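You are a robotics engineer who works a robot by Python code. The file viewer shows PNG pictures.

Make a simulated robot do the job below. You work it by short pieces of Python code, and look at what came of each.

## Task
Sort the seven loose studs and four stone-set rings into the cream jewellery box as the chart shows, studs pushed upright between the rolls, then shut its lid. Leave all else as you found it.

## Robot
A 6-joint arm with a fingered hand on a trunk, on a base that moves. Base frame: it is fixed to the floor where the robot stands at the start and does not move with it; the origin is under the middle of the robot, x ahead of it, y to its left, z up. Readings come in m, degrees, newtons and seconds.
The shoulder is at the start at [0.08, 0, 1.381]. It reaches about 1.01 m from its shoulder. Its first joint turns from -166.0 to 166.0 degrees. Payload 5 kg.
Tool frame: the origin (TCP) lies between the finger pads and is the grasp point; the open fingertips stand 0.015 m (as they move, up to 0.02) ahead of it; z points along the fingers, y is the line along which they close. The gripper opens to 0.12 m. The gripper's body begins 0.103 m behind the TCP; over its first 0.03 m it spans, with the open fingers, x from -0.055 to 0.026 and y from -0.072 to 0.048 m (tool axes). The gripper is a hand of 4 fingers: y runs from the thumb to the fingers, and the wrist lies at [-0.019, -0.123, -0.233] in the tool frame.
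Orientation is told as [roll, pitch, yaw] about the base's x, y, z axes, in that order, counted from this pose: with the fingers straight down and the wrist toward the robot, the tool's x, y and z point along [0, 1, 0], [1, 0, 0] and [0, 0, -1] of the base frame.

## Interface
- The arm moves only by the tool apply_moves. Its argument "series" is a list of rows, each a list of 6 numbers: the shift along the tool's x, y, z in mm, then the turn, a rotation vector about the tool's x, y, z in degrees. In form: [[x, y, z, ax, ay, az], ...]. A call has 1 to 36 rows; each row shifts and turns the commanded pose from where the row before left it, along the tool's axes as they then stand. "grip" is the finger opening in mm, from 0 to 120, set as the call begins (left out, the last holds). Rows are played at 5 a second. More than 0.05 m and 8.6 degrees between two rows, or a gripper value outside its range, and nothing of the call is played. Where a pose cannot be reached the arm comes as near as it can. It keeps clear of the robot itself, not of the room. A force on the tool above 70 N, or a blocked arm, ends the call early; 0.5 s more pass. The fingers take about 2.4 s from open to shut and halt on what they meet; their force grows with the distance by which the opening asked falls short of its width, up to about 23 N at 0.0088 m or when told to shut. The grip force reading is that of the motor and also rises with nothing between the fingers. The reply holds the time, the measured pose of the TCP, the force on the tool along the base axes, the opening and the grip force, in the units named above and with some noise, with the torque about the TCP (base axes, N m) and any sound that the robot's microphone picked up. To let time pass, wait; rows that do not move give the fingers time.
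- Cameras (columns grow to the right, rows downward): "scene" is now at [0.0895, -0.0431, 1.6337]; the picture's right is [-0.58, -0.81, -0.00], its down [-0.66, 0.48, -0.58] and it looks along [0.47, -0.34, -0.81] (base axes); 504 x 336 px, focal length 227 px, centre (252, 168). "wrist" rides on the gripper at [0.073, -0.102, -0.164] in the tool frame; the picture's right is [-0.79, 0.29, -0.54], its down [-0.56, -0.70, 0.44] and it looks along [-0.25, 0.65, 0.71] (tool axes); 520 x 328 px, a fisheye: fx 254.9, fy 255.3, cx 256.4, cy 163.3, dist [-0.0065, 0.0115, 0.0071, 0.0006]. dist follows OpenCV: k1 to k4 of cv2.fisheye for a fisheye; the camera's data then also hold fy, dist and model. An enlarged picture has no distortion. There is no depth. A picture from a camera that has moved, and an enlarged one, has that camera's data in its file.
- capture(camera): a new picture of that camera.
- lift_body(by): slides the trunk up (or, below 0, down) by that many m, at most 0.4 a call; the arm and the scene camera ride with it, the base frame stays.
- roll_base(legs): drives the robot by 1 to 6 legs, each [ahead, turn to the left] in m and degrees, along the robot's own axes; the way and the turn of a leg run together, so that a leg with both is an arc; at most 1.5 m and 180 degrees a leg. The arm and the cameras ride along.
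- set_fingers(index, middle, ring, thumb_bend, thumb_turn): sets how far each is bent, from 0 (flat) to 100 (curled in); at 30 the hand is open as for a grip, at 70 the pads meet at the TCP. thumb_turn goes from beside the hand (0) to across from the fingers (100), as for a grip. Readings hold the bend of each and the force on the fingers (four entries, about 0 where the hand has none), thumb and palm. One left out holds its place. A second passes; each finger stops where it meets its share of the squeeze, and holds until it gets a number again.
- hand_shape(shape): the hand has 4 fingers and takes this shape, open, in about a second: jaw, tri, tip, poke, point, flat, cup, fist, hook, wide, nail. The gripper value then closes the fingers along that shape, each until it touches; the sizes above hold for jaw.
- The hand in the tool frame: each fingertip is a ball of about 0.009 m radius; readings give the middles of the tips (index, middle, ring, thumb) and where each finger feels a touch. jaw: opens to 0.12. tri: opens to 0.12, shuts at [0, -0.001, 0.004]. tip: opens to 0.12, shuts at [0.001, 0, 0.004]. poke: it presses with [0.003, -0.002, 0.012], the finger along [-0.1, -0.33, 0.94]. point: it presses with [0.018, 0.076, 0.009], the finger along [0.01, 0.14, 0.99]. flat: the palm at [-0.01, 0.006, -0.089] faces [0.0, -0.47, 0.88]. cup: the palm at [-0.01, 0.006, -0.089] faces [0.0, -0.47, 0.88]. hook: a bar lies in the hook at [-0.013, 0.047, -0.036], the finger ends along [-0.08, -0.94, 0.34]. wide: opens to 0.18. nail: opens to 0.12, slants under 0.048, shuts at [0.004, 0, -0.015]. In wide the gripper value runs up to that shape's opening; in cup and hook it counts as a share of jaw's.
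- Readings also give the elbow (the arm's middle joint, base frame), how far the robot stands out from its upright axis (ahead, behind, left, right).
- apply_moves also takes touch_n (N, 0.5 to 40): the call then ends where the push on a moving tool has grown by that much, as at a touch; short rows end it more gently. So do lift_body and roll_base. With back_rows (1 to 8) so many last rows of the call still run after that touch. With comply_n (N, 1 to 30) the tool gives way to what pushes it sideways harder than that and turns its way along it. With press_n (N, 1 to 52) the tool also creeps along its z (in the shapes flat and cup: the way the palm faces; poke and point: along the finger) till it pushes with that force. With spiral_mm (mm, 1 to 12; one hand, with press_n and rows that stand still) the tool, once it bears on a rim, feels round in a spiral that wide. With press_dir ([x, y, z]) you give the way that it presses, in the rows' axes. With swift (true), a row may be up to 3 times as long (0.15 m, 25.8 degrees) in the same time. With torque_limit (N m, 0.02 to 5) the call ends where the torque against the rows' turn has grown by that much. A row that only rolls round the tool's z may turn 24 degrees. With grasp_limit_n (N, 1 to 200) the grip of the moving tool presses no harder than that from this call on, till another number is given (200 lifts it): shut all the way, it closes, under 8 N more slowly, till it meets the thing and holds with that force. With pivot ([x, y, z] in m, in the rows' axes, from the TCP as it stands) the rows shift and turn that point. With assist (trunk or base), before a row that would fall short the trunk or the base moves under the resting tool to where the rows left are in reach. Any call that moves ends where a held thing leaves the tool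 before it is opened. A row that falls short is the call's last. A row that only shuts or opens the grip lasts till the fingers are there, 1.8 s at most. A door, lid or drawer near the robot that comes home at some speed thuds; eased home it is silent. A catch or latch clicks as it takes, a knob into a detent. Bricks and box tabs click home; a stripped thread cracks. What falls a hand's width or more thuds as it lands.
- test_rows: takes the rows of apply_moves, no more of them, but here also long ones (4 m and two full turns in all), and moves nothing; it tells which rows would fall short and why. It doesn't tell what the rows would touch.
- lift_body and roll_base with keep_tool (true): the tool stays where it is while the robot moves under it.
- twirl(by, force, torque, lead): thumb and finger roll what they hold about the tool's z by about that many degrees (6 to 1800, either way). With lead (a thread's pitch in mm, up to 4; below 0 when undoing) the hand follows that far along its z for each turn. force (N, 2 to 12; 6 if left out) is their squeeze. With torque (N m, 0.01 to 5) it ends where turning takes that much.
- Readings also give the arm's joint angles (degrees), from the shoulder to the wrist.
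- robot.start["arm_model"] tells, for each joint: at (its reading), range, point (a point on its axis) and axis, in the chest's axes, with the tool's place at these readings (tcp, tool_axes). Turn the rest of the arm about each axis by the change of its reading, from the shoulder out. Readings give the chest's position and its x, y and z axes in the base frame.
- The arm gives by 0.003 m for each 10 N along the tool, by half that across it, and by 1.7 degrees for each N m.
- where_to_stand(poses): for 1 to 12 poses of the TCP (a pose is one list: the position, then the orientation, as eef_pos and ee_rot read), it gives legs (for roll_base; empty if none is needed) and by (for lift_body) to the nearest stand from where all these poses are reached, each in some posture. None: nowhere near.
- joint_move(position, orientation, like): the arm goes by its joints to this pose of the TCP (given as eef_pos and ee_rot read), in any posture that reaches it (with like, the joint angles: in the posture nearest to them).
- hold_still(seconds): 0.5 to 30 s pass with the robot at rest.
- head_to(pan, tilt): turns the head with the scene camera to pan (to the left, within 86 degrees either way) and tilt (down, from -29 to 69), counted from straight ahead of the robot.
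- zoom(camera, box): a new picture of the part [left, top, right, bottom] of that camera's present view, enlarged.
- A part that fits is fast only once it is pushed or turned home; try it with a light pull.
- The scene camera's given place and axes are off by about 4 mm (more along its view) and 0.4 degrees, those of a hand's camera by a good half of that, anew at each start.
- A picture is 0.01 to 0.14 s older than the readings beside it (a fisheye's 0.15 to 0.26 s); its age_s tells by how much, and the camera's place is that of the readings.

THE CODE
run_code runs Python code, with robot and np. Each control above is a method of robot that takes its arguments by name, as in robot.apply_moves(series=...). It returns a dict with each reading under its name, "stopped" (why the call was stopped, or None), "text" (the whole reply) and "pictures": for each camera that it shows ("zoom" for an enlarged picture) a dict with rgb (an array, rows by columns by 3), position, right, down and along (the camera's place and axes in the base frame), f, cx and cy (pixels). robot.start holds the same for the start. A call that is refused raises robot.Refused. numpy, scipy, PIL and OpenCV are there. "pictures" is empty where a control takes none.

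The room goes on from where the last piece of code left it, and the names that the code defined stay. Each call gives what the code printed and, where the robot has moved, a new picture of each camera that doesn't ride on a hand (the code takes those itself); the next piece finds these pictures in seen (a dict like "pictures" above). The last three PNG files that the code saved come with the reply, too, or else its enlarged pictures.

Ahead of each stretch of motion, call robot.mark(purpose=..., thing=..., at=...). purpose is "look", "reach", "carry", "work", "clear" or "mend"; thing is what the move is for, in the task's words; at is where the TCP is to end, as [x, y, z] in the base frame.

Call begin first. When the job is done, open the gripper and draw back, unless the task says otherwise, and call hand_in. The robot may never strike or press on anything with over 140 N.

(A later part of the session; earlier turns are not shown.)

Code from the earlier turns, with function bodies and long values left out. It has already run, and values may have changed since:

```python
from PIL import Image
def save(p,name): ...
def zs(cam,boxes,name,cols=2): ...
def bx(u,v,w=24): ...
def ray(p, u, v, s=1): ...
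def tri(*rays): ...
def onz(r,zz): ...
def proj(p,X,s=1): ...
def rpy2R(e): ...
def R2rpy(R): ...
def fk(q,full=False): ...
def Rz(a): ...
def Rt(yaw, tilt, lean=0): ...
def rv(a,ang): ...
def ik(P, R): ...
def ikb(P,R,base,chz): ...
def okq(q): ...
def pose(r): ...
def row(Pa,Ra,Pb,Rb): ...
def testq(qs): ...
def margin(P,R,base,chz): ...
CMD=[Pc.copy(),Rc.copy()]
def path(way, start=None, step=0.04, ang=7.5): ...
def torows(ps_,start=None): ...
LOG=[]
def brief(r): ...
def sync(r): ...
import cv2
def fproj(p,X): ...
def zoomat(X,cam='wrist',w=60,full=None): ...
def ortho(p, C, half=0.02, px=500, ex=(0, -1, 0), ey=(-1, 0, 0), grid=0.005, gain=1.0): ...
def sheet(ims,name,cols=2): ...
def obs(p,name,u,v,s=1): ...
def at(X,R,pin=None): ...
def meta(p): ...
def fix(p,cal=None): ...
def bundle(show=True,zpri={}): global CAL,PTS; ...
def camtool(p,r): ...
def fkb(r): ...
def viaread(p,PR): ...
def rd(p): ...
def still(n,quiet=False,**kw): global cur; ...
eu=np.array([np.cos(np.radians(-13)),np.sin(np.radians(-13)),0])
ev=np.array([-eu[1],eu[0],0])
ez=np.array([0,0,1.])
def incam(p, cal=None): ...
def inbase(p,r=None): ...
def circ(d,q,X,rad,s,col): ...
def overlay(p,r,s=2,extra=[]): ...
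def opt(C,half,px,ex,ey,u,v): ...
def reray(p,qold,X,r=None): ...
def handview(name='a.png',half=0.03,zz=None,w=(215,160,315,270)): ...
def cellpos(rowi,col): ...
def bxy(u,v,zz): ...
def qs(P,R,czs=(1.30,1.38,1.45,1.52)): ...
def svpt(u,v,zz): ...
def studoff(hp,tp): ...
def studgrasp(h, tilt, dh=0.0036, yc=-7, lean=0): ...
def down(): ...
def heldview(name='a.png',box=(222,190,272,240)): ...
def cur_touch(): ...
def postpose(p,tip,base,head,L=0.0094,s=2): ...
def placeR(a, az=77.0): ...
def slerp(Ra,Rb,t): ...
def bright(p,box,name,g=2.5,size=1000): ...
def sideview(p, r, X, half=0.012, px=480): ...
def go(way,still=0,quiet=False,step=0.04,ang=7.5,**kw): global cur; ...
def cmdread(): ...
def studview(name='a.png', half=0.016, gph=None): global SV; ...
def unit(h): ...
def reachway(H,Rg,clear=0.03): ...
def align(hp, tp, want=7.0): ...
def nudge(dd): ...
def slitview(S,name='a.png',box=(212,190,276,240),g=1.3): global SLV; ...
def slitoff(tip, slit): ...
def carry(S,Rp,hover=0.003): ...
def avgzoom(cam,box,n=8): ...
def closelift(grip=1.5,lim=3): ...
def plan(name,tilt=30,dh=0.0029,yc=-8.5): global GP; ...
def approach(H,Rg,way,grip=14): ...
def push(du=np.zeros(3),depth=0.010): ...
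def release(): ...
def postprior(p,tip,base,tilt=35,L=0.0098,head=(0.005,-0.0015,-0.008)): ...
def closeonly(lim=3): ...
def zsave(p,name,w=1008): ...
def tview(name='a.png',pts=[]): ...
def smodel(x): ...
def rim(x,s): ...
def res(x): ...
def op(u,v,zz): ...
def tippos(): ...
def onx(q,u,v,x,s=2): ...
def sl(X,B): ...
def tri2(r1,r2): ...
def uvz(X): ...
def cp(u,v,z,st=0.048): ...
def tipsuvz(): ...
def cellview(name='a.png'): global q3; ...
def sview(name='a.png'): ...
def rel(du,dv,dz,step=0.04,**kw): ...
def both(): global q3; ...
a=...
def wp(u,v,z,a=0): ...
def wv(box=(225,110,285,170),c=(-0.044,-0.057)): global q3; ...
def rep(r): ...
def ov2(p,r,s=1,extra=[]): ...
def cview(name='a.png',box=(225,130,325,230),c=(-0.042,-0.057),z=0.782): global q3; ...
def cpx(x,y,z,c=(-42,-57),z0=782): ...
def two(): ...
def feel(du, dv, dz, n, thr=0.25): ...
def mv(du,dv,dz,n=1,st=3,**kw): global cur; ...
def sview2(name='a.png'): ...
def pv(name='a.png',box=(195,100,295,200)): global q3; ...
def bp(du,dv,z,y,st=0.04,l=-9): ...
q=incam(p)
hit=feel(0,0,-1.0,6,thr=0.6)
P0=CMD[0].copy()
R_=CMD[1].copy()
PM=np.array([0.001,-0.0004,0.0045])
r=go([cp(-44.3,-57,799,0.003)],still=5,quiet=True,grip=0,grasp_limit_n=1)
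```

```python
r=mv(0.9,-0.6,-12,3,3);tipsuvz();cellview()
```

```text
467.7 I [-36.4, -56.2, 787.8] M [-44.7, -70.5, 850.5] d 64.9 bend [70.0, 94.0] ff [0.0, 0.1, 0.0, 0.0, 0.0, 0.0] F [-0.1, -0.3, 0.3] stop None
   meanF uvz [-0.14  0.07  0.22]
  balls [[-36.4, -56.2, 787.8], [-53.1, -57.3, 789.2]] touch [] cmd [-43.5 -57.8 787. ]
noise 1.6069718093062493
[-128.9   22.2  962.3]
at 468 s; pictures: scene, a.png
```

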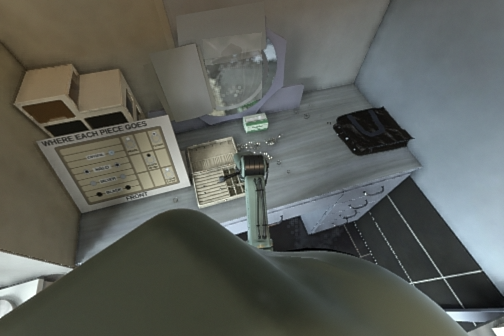

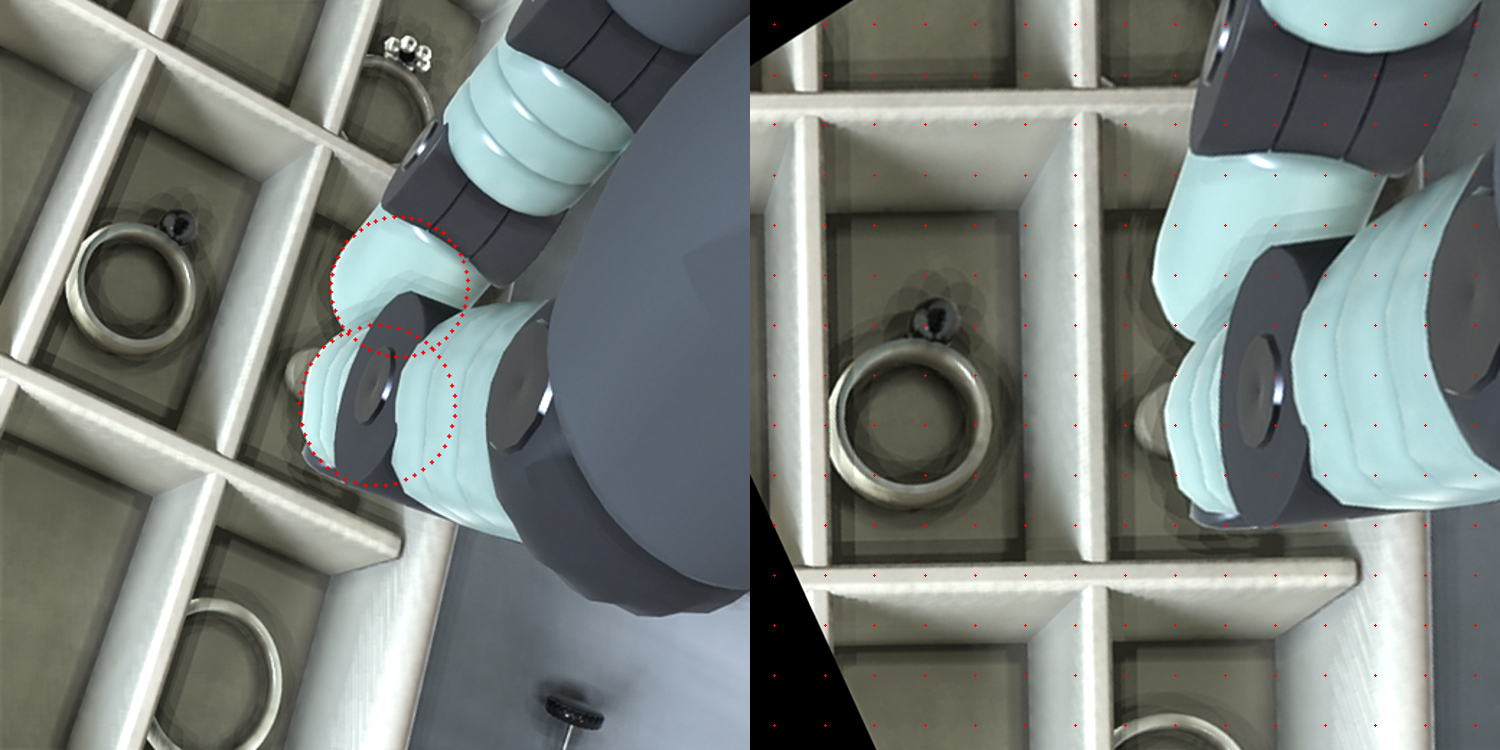

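```python
P0=CMD[0].copy();R_=CMD[1].copy()
def W(du,dv,dz): return (P0+(du*eu+dv*ev+dz*ez)*1e-3,R_)
pts=[(0.5,-0.5,-3),(0.5,-0.5,-5.5),(0.5,-0.5,-7.5),(0.5,-0.5,-9.0),(0.5,-0.5,-9.9),(0.5,-0.5,-9.9),(0.5,-0.5,-9.9),(0.5,-0.5,-5),(0.5,-0.5,8),(0.5,-1.5,20),(-3,-14,23),(-18,-45,20),(-38,-80,8),(-50,-100,-4),(-52,-103,-10),(-52,-103,-12.5)]
pp=[W(*p) for p in pts];rows=torows(pp)+[[0]*6]*2
r=robot.apply_moves(series=rows);cur=r;LOG.append(r);sync(r);rep(r)
p=avgzoom('wrist',[195,165,305,275],1);overlay(dict(p,rgb=np.clip(p['rgb']*1.2,0,255).astype('u1')),cur,2,extra=cur_touch()).save('a.png')
p5=sview2('b.png')
```

```text
471.4 0.0001 [0.0032, 0.0027, 0.0045] [-0.0002, -0.0096, 0.0045] [-0.1, -0.1, -0.5] [0.0, 0.0, 0.0, 0.0, 0.0, 0.0] 1.2 None
  balls [[-91.3, -160.3, 772.4], [-103.8, -162.6, 773.0]] touch [] cmd [ -94.6 -162.2  772.5]
noise 0.0
noise 1.2966507019787994
[-505.4   39.9 1599.2]
at 473 s; pictures: scene, a.png, b.png
```

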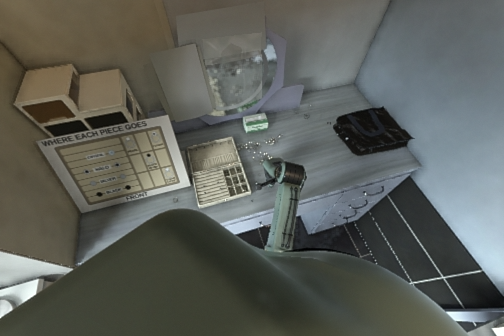

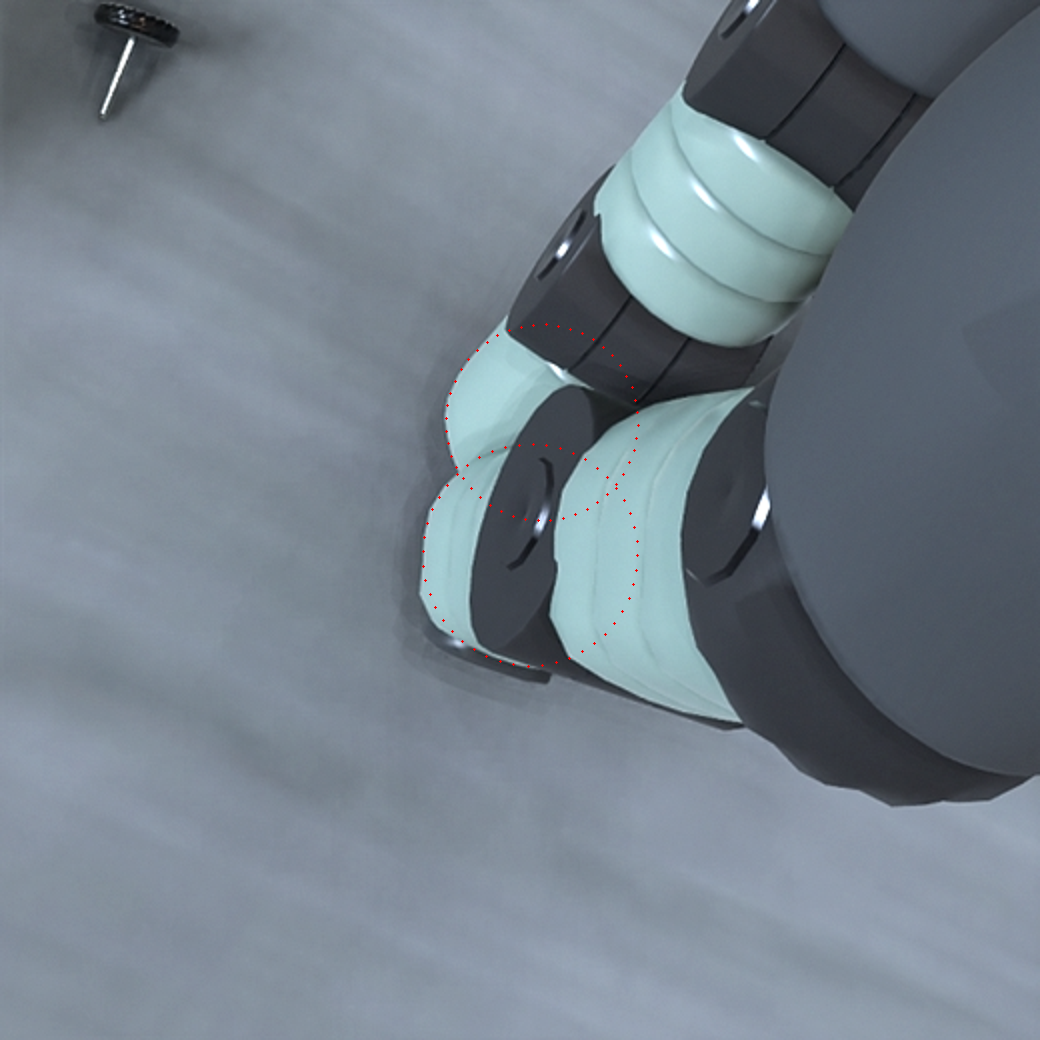

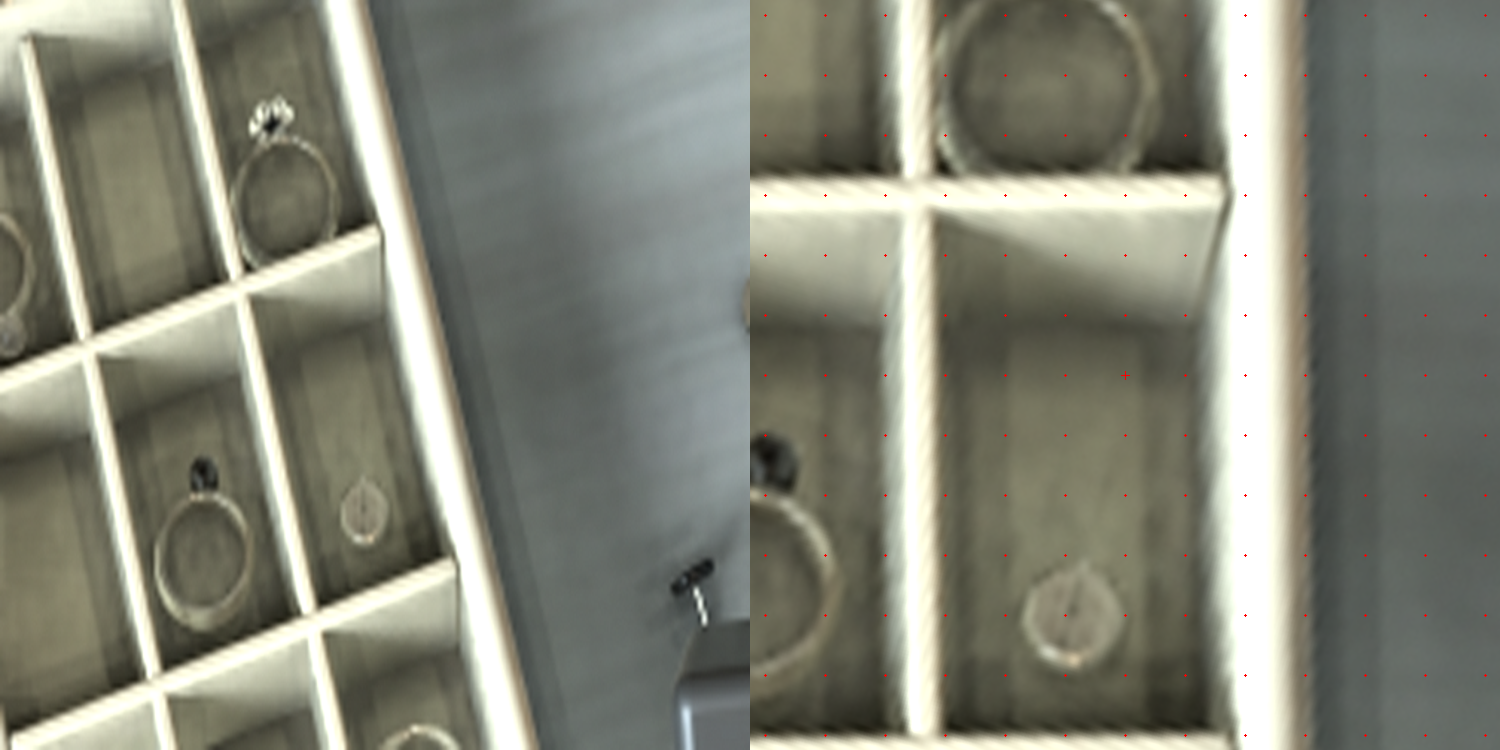

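```python
Rc=Rt(-18,0,-2)
robot.mark(purpose='mend',thing='crystal stud',at=[float(x) for x in cp(-43,-57,778)[0]])
r=go([(CMD[0]+0.012*ez,CMD[1],0.02),cp(-80,-130,803,0.03),cp(-50,-70,806,0.03),cp(-45,-57.3,799,0.01)],still=4,quiet=True,grip=0.1,grasp_limit_n=200);rep(r)
cellview()
```

```text
475.7 0.0001 [0.0032, 0.0027, 0.0045] [-0.0002, -0.0096, 0.0045] [0.5, -0.2, -0.1] [0.0, 0.0, 0.0, 0.0, 0.1, 0.1] 23.0 None
  balls [[-42.5, -55.0, 800.2], [-55.1, -57.3, 799.8]] touch [] cmd [-45.3 -57.1 799.4]
noise 6.449593868371232
[-146.9   25.7  964.2]
at 476 s; pictures: scene, a.png
```

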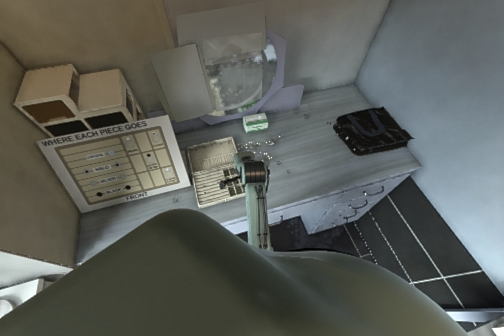

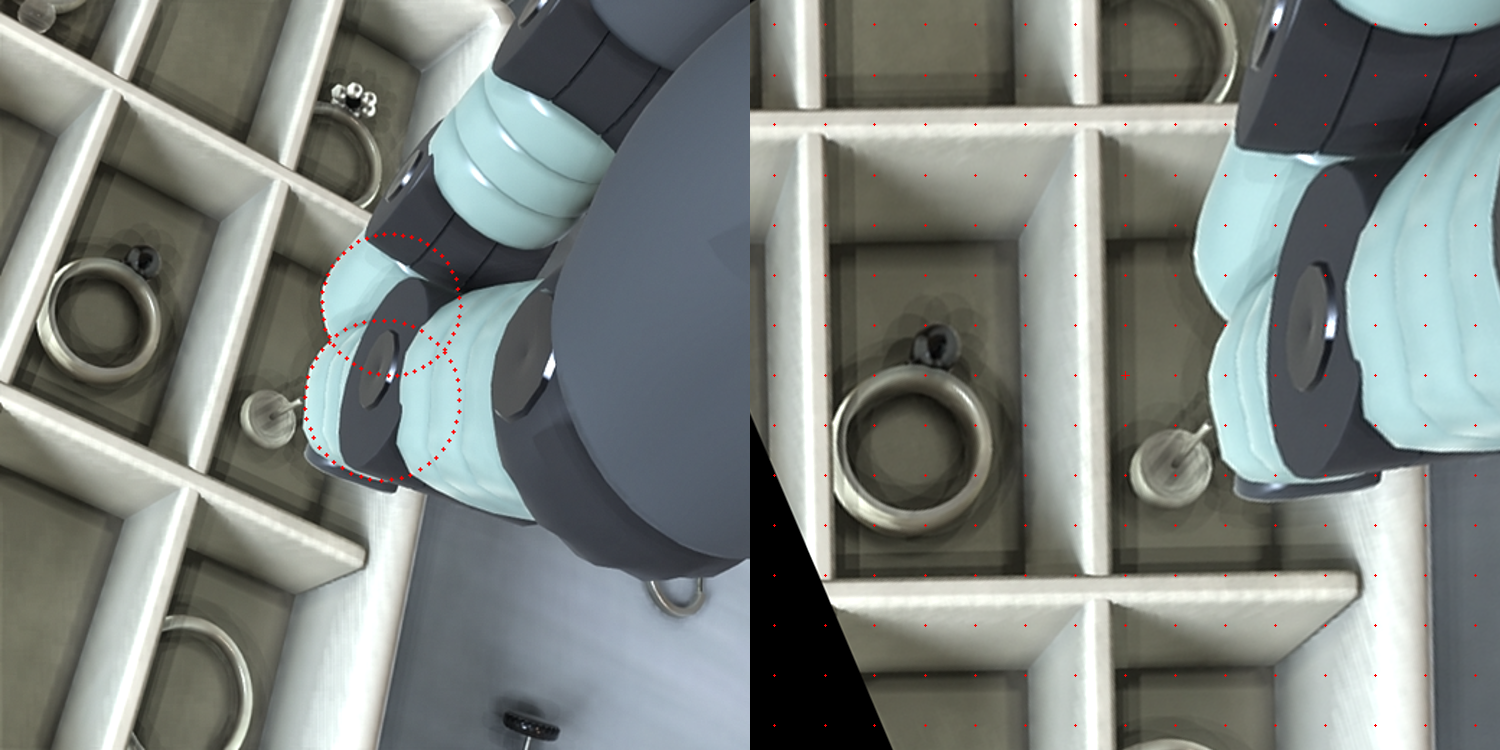

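```python
r=mv(-0.7,0,-4,2,6,grip=1.2,grasp_limit_n=200);rep(r);cellview()
```

```text
479.9 I [-43.0, -56.7, 795.9] M [-53.9, -69.7, 857.2] d 63.7 bend [69.0, 93.0] ff [0.1, 0.0, 0.0, 0.0, 0.1, 0.0] F [-0.5, 0.0, 0.4] stop None
   meanF uvz [-0.48 -0.12 -0.08]
479.9 0.0001 [0.0025, 0.0021, 0.0052] [-0.0002, -0.0096, 0.0045] [-0.5, 0.0, 0.4] [0.1, 0.0, 0.0, 0.0, 0.1, 0.0] 22.6 None
  balls [[-43.0, -56.7, 795.9], [-54.9, -58.4, 796.2]] touch [] cmd [-46.  -57.1 795.4]
noise 3.181883281991158
[-146.8   24.6  960.6]
at 480 s; pictures: scene, a.png
```

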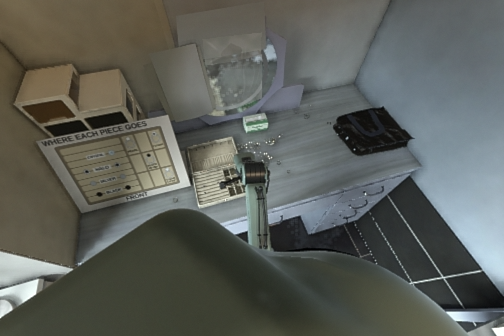

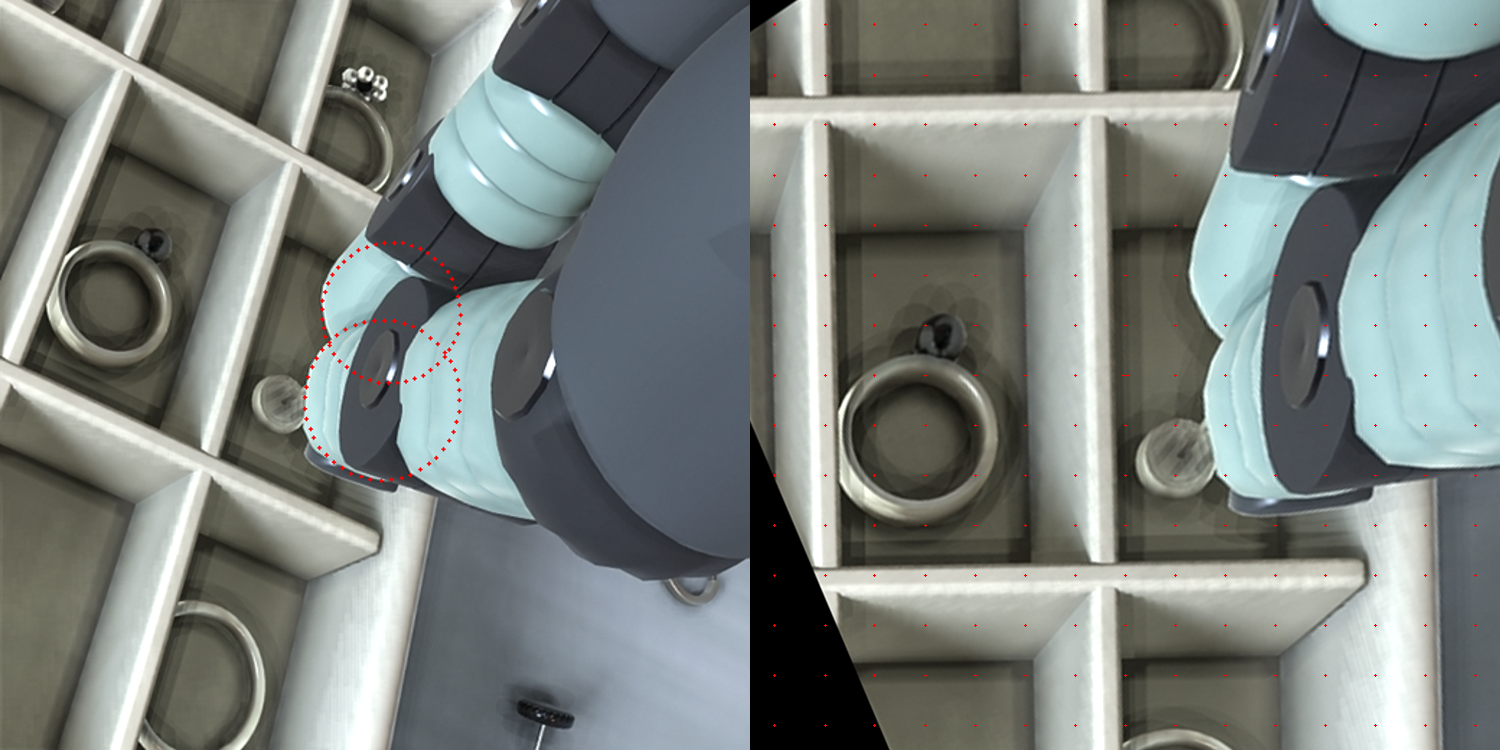

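```python
r=still(1,quiet=True,grip=6);r=still(3,quiet=True,grip=3);rep(r)
def tz(): 
    p=avgzoom('wrist',[225,195,275,245],3);return p
pA=tz()
r=robot.set_fingers(thumb_bend=70.6);cur=r;LOG.append(r)
r=robot.hold_still(seconds=0.5);cur=r;LOG.append(r);rep(r);print(r['bend'])
pB=tz()
def shift(pa,pb,box):
    a=cv2.cvtColor(pa['rgb'].astype('u1'),cv2.COLOR_RGB2GRAY).astype('f4');b=cv2.cvtColor(pb['rgb'].astype('u1'),cv2.COLOR_RGB2GRAY).astype('f4')
    l,t,r_,b_=box;res=cv2.matchTemplate(b,a[t:b_,l:r_],cv2.TM_CCOEFF_NORMED);_,m,_,loc=cv2.minMaxLoc(res);return loc[0]-l,loc[1]-t,round(m,3)
sheet([overlay(pA,LOG[-3],1).resize((750,750)),overlay(pB,cur,1).resize((750,750))],'a.png')
q=incam(pA);a=np.array(proj(q,[0,-0.0115,0.004]));print('px per mm y',np.array(proj(q,[0,-0.0105,0.004]))-a,'z',np.array(proj(q,[0,-0.0115,0.005]))-a,'x',np.array(proj(q,[0.001,-0.0115,0.004]))-a,a)
```

```text
484.4 0.0012 [0.0028, 0.0116, 0.0047] [-0.001, -0.0116, 0.0031] [0.1, -0.4, 0.0] [0.0, 0.0, 0.0, 0.0, 0.0, 0.0] 0.0 None
  balls [[-33.5, -57.2, 796.7], [-56.9, -59.0, 797.5]] touch [] cmd [-46.  -57.1 795.4]
noise 2.4388722767978113
485.8 0.0065 [0.0028, 0.0116, 0.0047] [0.0004, -0.0104, 0.0031] [0.5, -0.3, 0.7] [0.1, 0.0, 0.1, 0.1, 0.0, 0.1] 0.0 None
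  balls [[-33.5, -57.2, 796.7], [-55.6, -57.7, 797.5]] touch [] cmd [-46.  -57.1 795.4]
[67.0, 93.0, 95.0, 71.0, 100.0]
noise 1.4335583511510963
Traceback (most recent call last):
  File "code244", line 11, in <module>
    sheet([overlay(pA,LOG[-3],1).resize((750,750)),overlay(pB,cur,1).resize((750,750))],'a.png')
           ~~~~~~~^^^^^^^^^^^^^^
  File "code29", line 17, in overlay
    im=Image.fromarray(p['rgb']).resize((p['rgb'].shape[1]*s,p['rgb'].shape[0]*s),Image.BICUBIC);d=ImageDraw.Draw(im);q=incam(p)
       ~~~~~~~~~~~~~~~^^^^^^^^^^
TypeError: Cannot handle this data type: (1, 1, 3), <f8
at 486 s; pictures: scene, 1072_zoom.png, 1073_zoom.png, 1074_zoom.png
```

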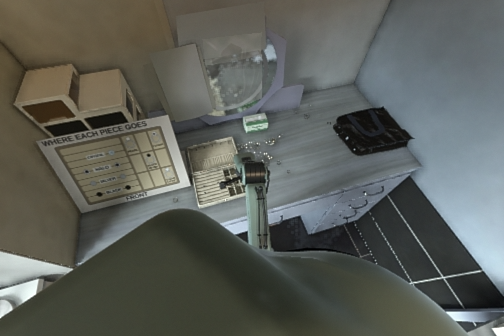

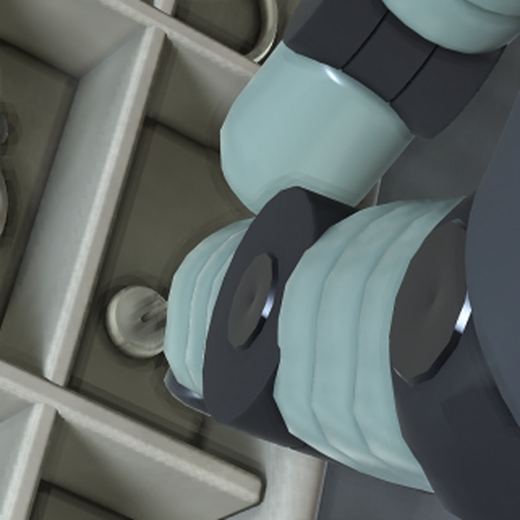

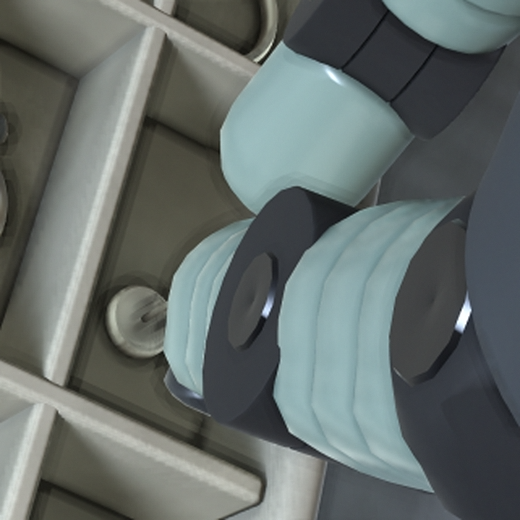

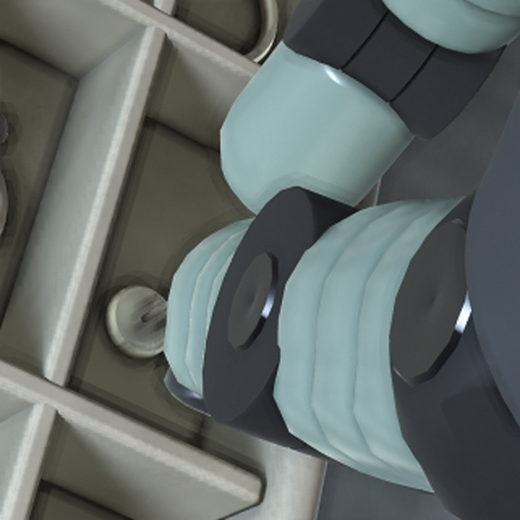

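```python
u8=lambda p:dict(p,rgb=np.clip(p['rgb'],0,255).astype('u1'))
sheet([overlay(u8(pA),LOG[-3],1).resize((750,750)),overlay(u8(pB),cur,1).resize((750,750))],'a.png')
print('thumb disc',shift(pA,pB,(222,245,285,355)),'thumb tip',shift(pA,pB,(170,225,240,300)),'index',shift(pA,pB,(290,20,400,110)))
q=incam(pA);a=np.array(proj(q,[0,-0.0115,0.004]));print('px per mm y',np.array(proj(q,[0,-0.0105,0.004]))-a,'z',np.array(proj(q,[0,-0.0115,0.005]))-a,'x',np.array(proj(q,[0.001,-0.0115,0.004]))-a,a)
a=np.array(proj(q,[0.003,0.0105,0.005]));print('index px per mm y',np.array(proj(q,[0.003,0.0115,0.005]))-a,a)
```

```text
thumb disc (2, -9, 0.991) thumb tip (2, -8, 0.996) index (-1, 4, 0.994)
px per mm y [ 3.0311 -8.5386] z [-5.0647  2.4809] x [-7.8438 -4.863 ] [260.8295 330.2019]
index px per mm y [ 2.7174 -7.3901] [296.5587 143.2033]
at 486 s; pictures: a.png
```

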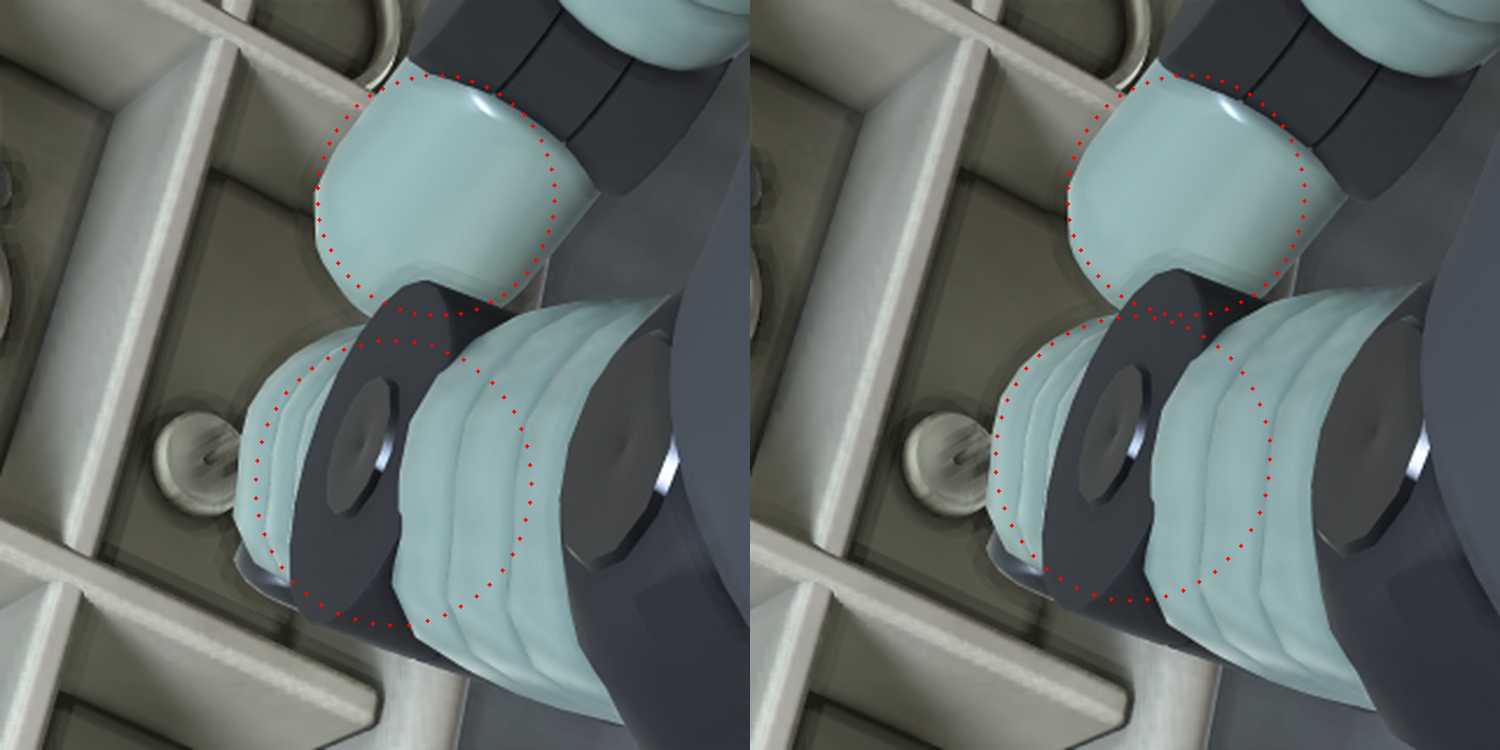

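```python
r=robot.set_fingers(thumb_bend=71.6);cur=r;LOG.append(r)
r=robot.hold_still(seconds=0.5);cur=r;LOG.append(r);rep(r);print(r['bend'])
pC=tz()
print('thumb disc',shift(pB,pC,(222,245,285,355)),'thumb tip',shift(pB,pC,(170,225,240,300)),'index',shift(pB,pC,(290,20,400,110)))
cellview()
```

```text
487.2 0.0045 [0.0028, 0.0116, 0.0047] [-0.0001, -0.0083, 0.0027] [0.7, 0.0, 0.9] [0.0, 0.0, 0.1, 0.1, 0.0, 0.1] 0.1 None
  balls [[-33.5, -57.2, 796.7], [-53.6, -58.4, 798.0]] touch [] cmd [-46.  -57.1 795.4]
[67.0, 93.0, 95.0, 71.0, 100.0]
noise 5.600549169935639
thumb disc (5, -9, 0.973) thumb tip (10, -20, 0.988) index (0, 0, 1.0)
noise 1.3772252247474703
[-146.9   24.9  960.3]
at 487 s; pictures: scene, a.png
```

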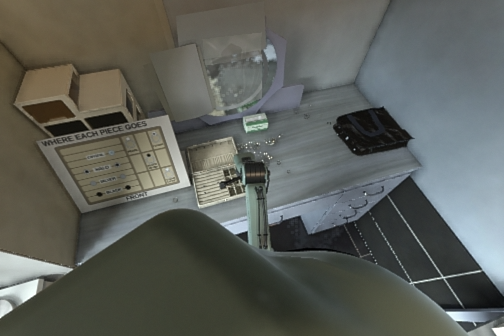

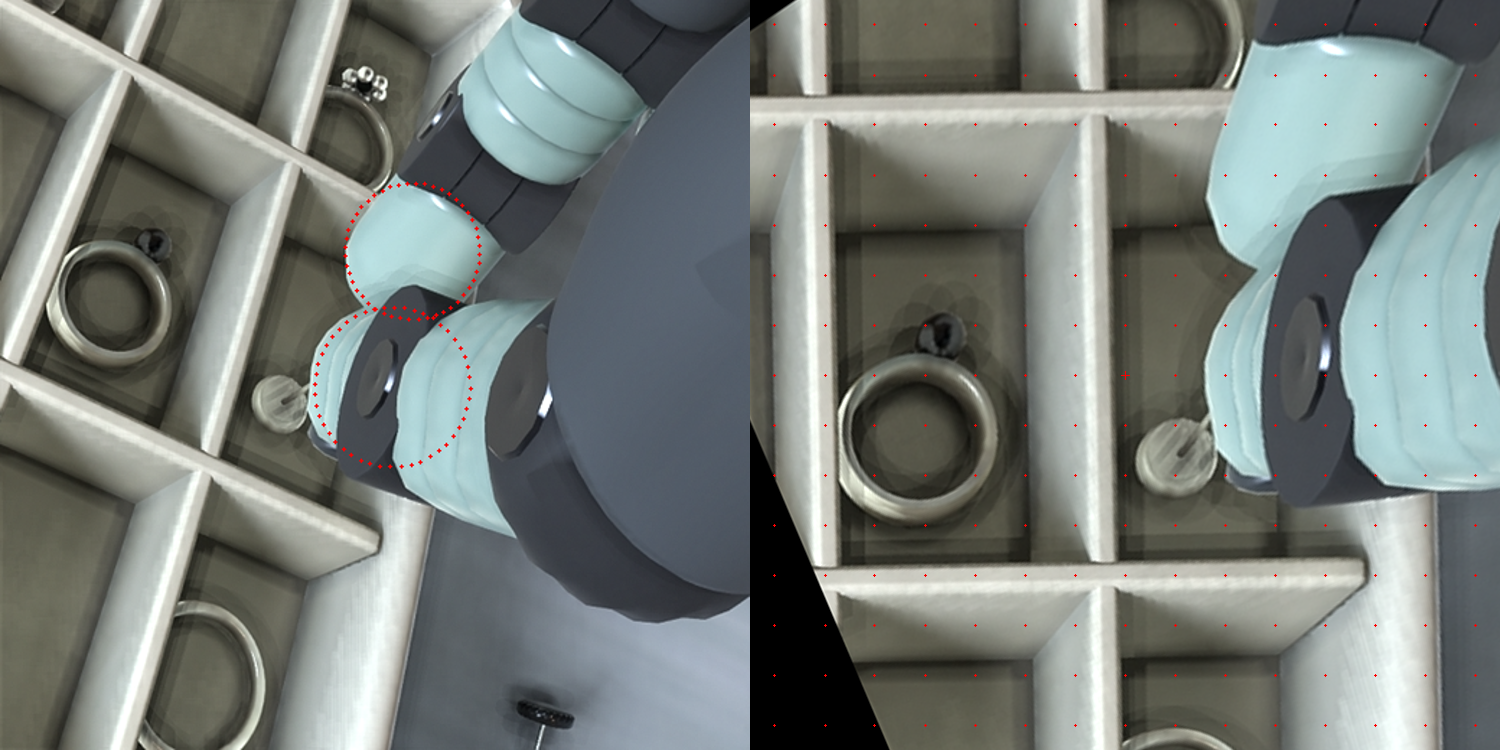

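```python
PM=np.array([0.0014,0.0017,0.0038])
r=mv(-0.8,-0.7,-10.5,3,3);tipsuvz();cellview()
```

```text
488.5 I [-32.3, -55.1, 785.5] M [-51.3, -67.5, 844.3] d 63.0 bend [67.0, 93.0] ff [0.0, 0.1, 0.1, 0.0, 0.1, 0.1] F [-0.1, 0.8, -0.6] stop None
   meanF uvz [ 0.05  0.31 -0.47]
  balls [[-32.3, -55.1, 785.5], [-52.4, -56.3, 786.8]] touch [] cmd [-44.7 -57.6 785.7]
noise 1.1140183048108943
[-145.8   27.   949.1]
at 489 s; pictures: scene, a.png
```

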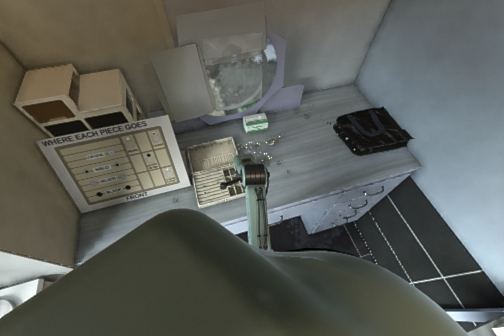

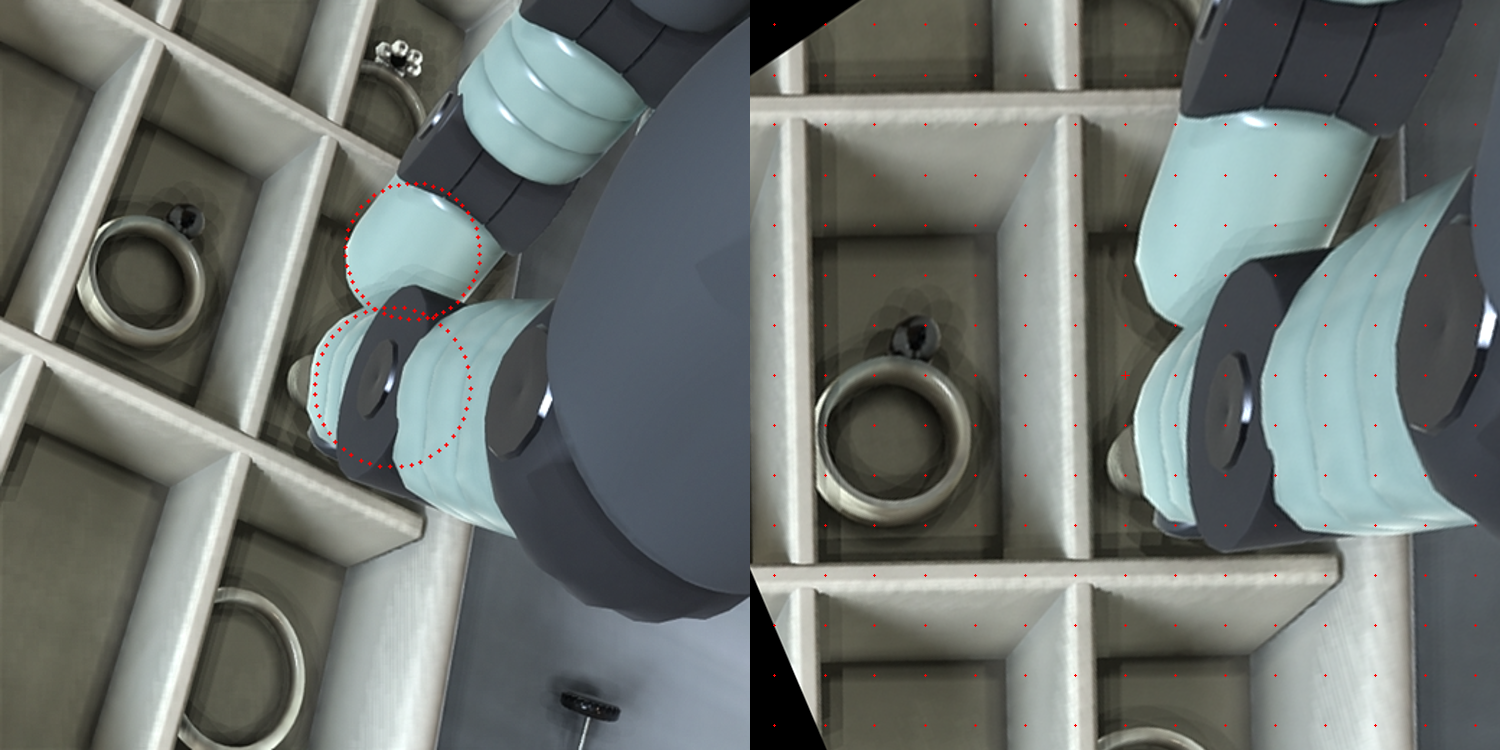

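```python
def step(du,dv,dz,st=1):
    global cur
    d=du*eu+dv*ev+dz*ez
    r=robot.apply_moves(series=[[float(x) for x in CMD[1].T@d]+[0,0,0]]+[[0]*6]*st);cur=r;LOG.append(r);CMD[0]=CMD[0]+d*1e-3
    Pm,Rm=pose(r);print(r['clock'],'mid',uvz(Pm+Rm@PM).tolist(),'cmdz',uvz(CMD[0]+CMD[1]@PM)[2],'ff',r['finger forces'][0],r['finger forces'][4],[(k,uvz(Pm+Rm@np.array(t)).tolist()) for k,t in enumerate(r.get('touch',[])) if isinstance(t,(list,tuple))],r['stopped'])
    return r
r=step(0,0,-2.0,0)
for k in range(6):
    r=step(0,0,-0.9,0)
    if min(r['finger forces'][0],r['finger forces'][4])>0.5 or max(r['finger forces'])>3: break
cellview()
```

```text
489.0 mid [-44.8, -57.1, 785.0] cmdz 783.7 ff 0.1 0.0 [] None
489.5 mid [-44.3, -56.6, 783.5] cmdz 782.8 ff 0.0 0.1 [] None
490.1 mid [-43.9, -56.1, 781.4] cmdz 781.9 ff 0.0 0.6 [(3, [-63.6, -55.4, 781.6])] None
490.8 mid [-44.0, -56.1, 781.3] cmdz 781.0 ff 0.0 0.3 [] None
491.5 mid [-44.4, -55.7, 782.4] cmdz 780.1 ff 0.0 1.8 [(3, [-61.7, -56.4, 782.8])] None
492.3 mid [-44.2, -57.2, 780.2] cmdz 779.2 ff 0.0 1.2 [(3, [-66.3, -56.5, 782.3])] None
492.9 mid [-45.0, -56.8, 778.5] cmdz 778.3 ff 0.0 1.0 [(3, [-66.7, -57.9, 781.9])] None
noise 5.896023261149169
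[-148.2   25.6  941.8]
at 493 s; pictures: scene, a.png
```

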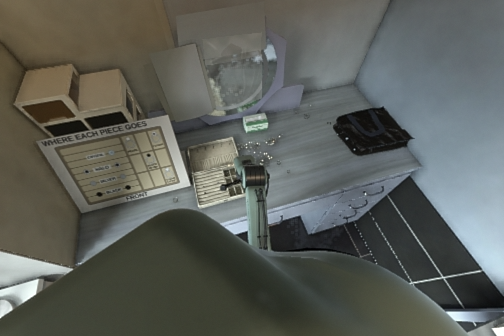

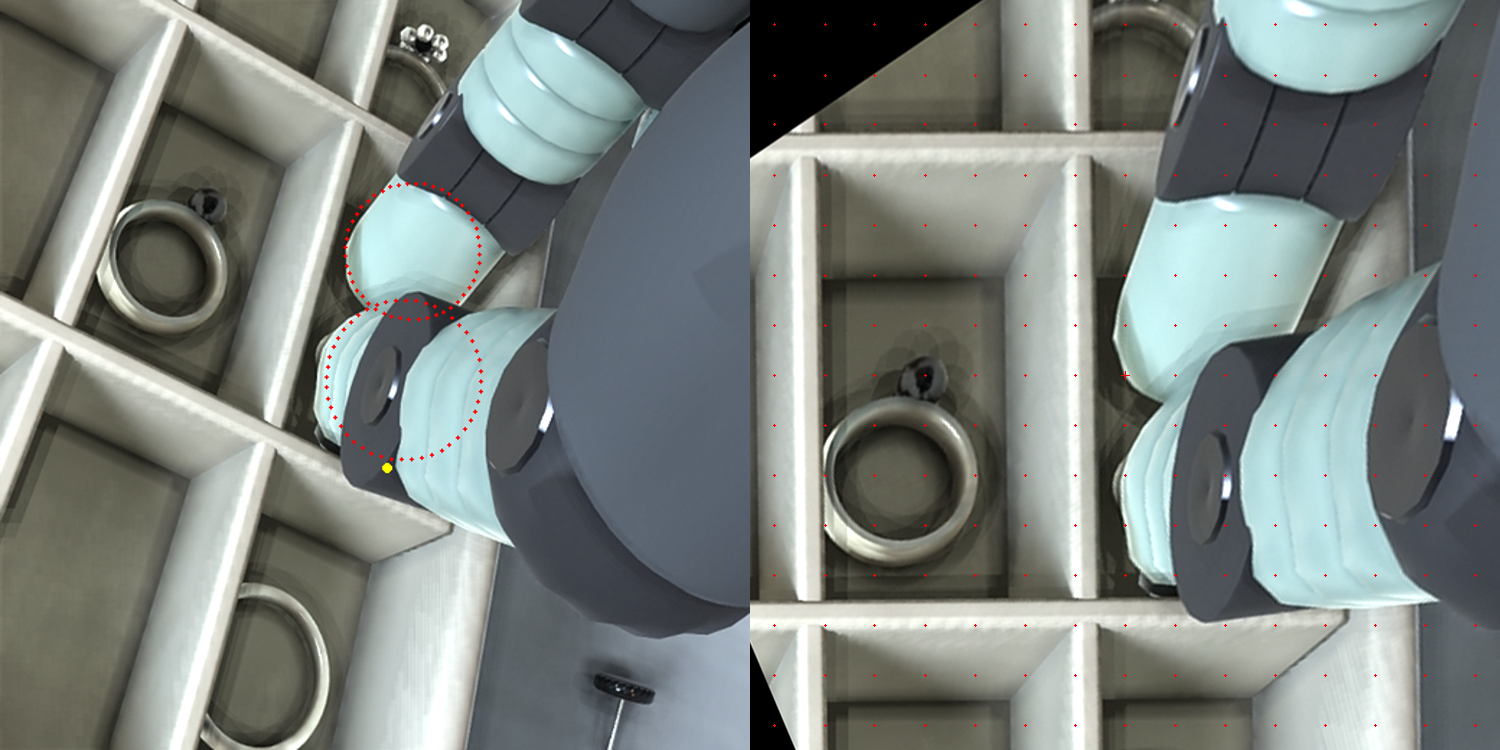

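```python
r=robot.hold_still(seconds=0.5);cur=r;LOG.append(r);rep(r)
cellview();pD=tz();Image.fromarray(np.clip(pD['rgb']*1.5,0,255).astype('u1')).resize((1040,1040),Image.BICUBIC).save('b.png')
print('thumb disc',shift(pC,pD,(222,235,285,345)),'thumb tip',shift(pC,pD,(185,215,240,280)),'index',shift(pC,pD,(290,20,400,110)))
```

```text
493.5 0.0047 [0.0028, 0.0116, 0.0047] [-0.0007, -0.0073, 0.0015] [1.0, -0.2, 1.3] [0.0, 0.0, 0.0, 0.1, 0.8, 0.1] 0.3 None
  balls [[-35.0, -56.2, 777.9], [-54.3, -58.1, 780.4]] touch [[-66.3, -57.1, 781.5]] cmd [-44.7 -57.6 778.3]
noise 1.2846340551398276
[-148.2   25.6  941.8]
noise 1.1317776299947275
thumb disc (5, 8, 0.98) thumb tip (9, -2, 0.952) index (0, 0, 0.999)
at 493 s; pictures: scene, a.png, b.png
```

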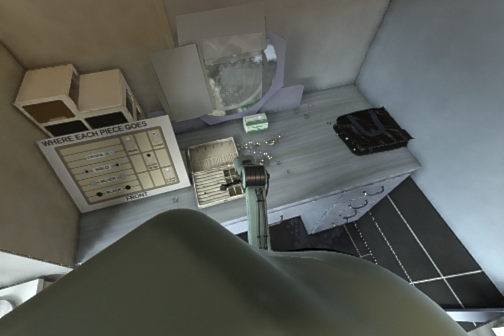

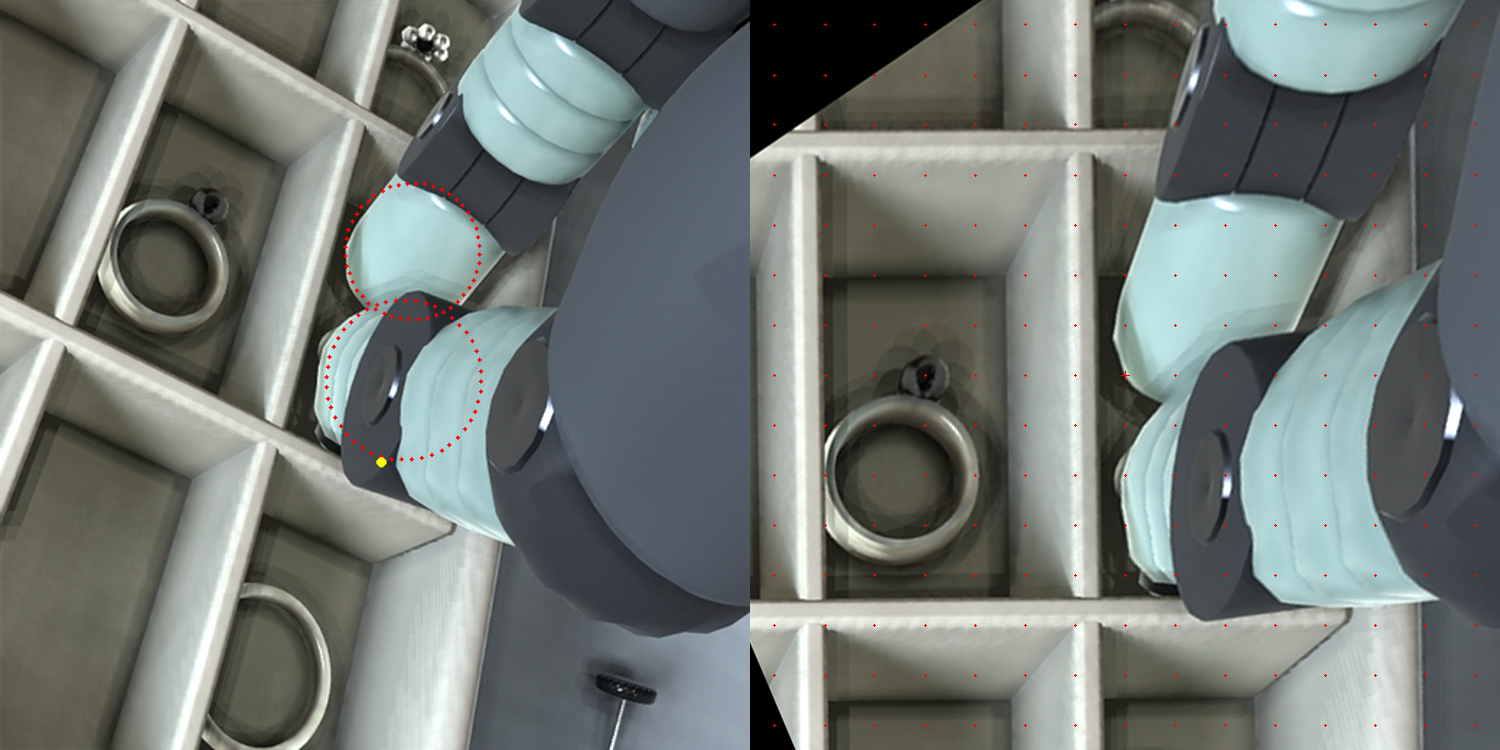

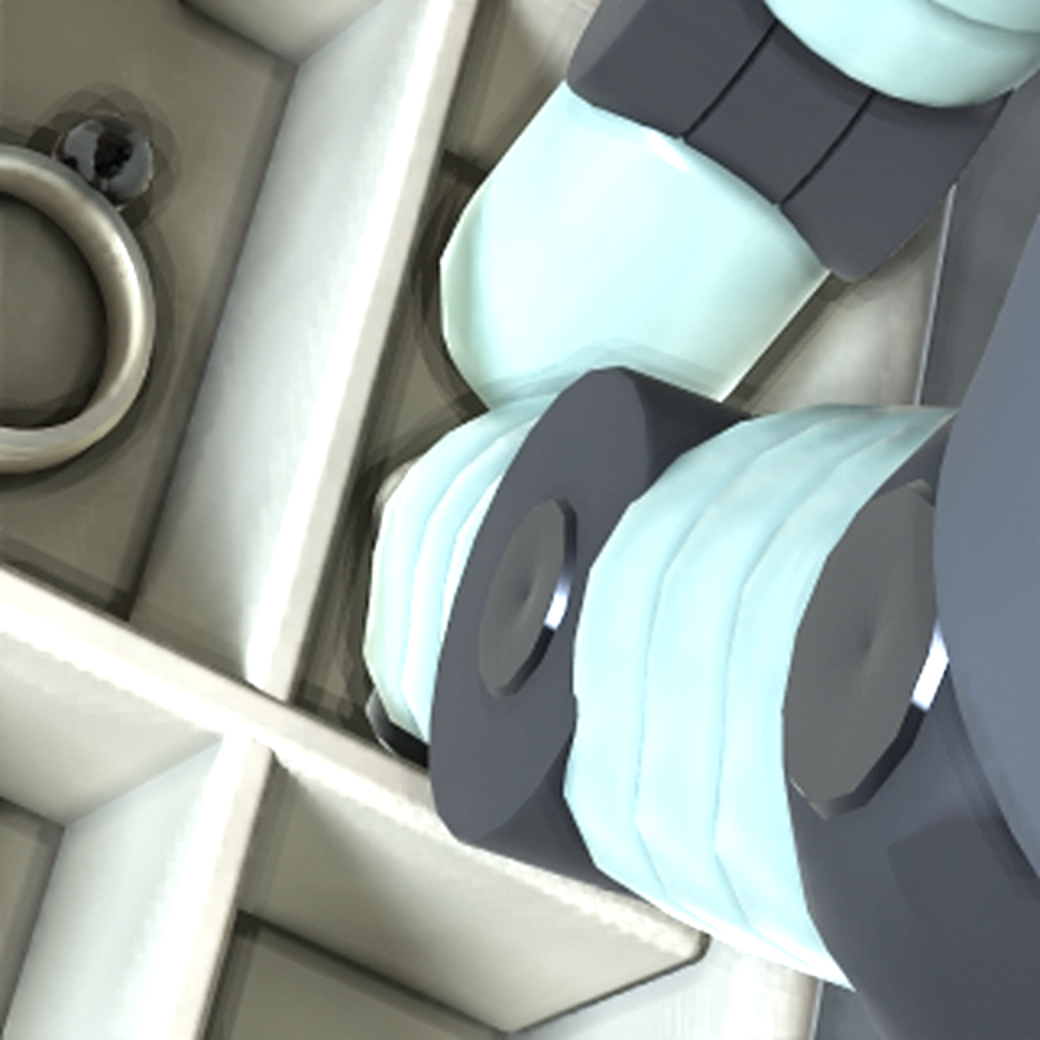

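```python
r=step(0.8,1.2,-0.7,3);rep(r)
cellview();pE=tz();Image.fromarray(np.clip(pE['rgb']*1.5,0,255).astype('u1')).resize((1040,1040),Image.BICUBIC).save('b.png')
print('thumb disc',shift(pC,pE,(222,235,285,345)),'thumb tip',shift(pC,pE,(185,215,240,280)),'index',shift(pC,pE,(290,20,400,110)))
```

```text
494.7 mid [-45.2, -56.0, 778.1] cmdz 777.6 ff 0.1 0.2 [] None
494.7 0.0035 [0.0028, 0.0116, 0.0047] [0.0001, -0.0085, 0.0038] [-0.8, -0.8, 0.4] [0.1, 0.1, 0.0, 0.0, 0.2, 0.0] 0.2 None
  balls [[-35.2, -55.4, 777.5], [-55.5, -56.4, 777.7]] touch [] cmd [-43.9 -56.4 777.6]
noise 1.8798667461967136
[-148.4   26.3  941.4]
noise 1.1167416380841342
thumb disc (6, -11, 0.959) thumb tip (4, 0, 0.893) index (0, 1, 0.999)
at 495 s; pictures: scene, a.png, b.png
```

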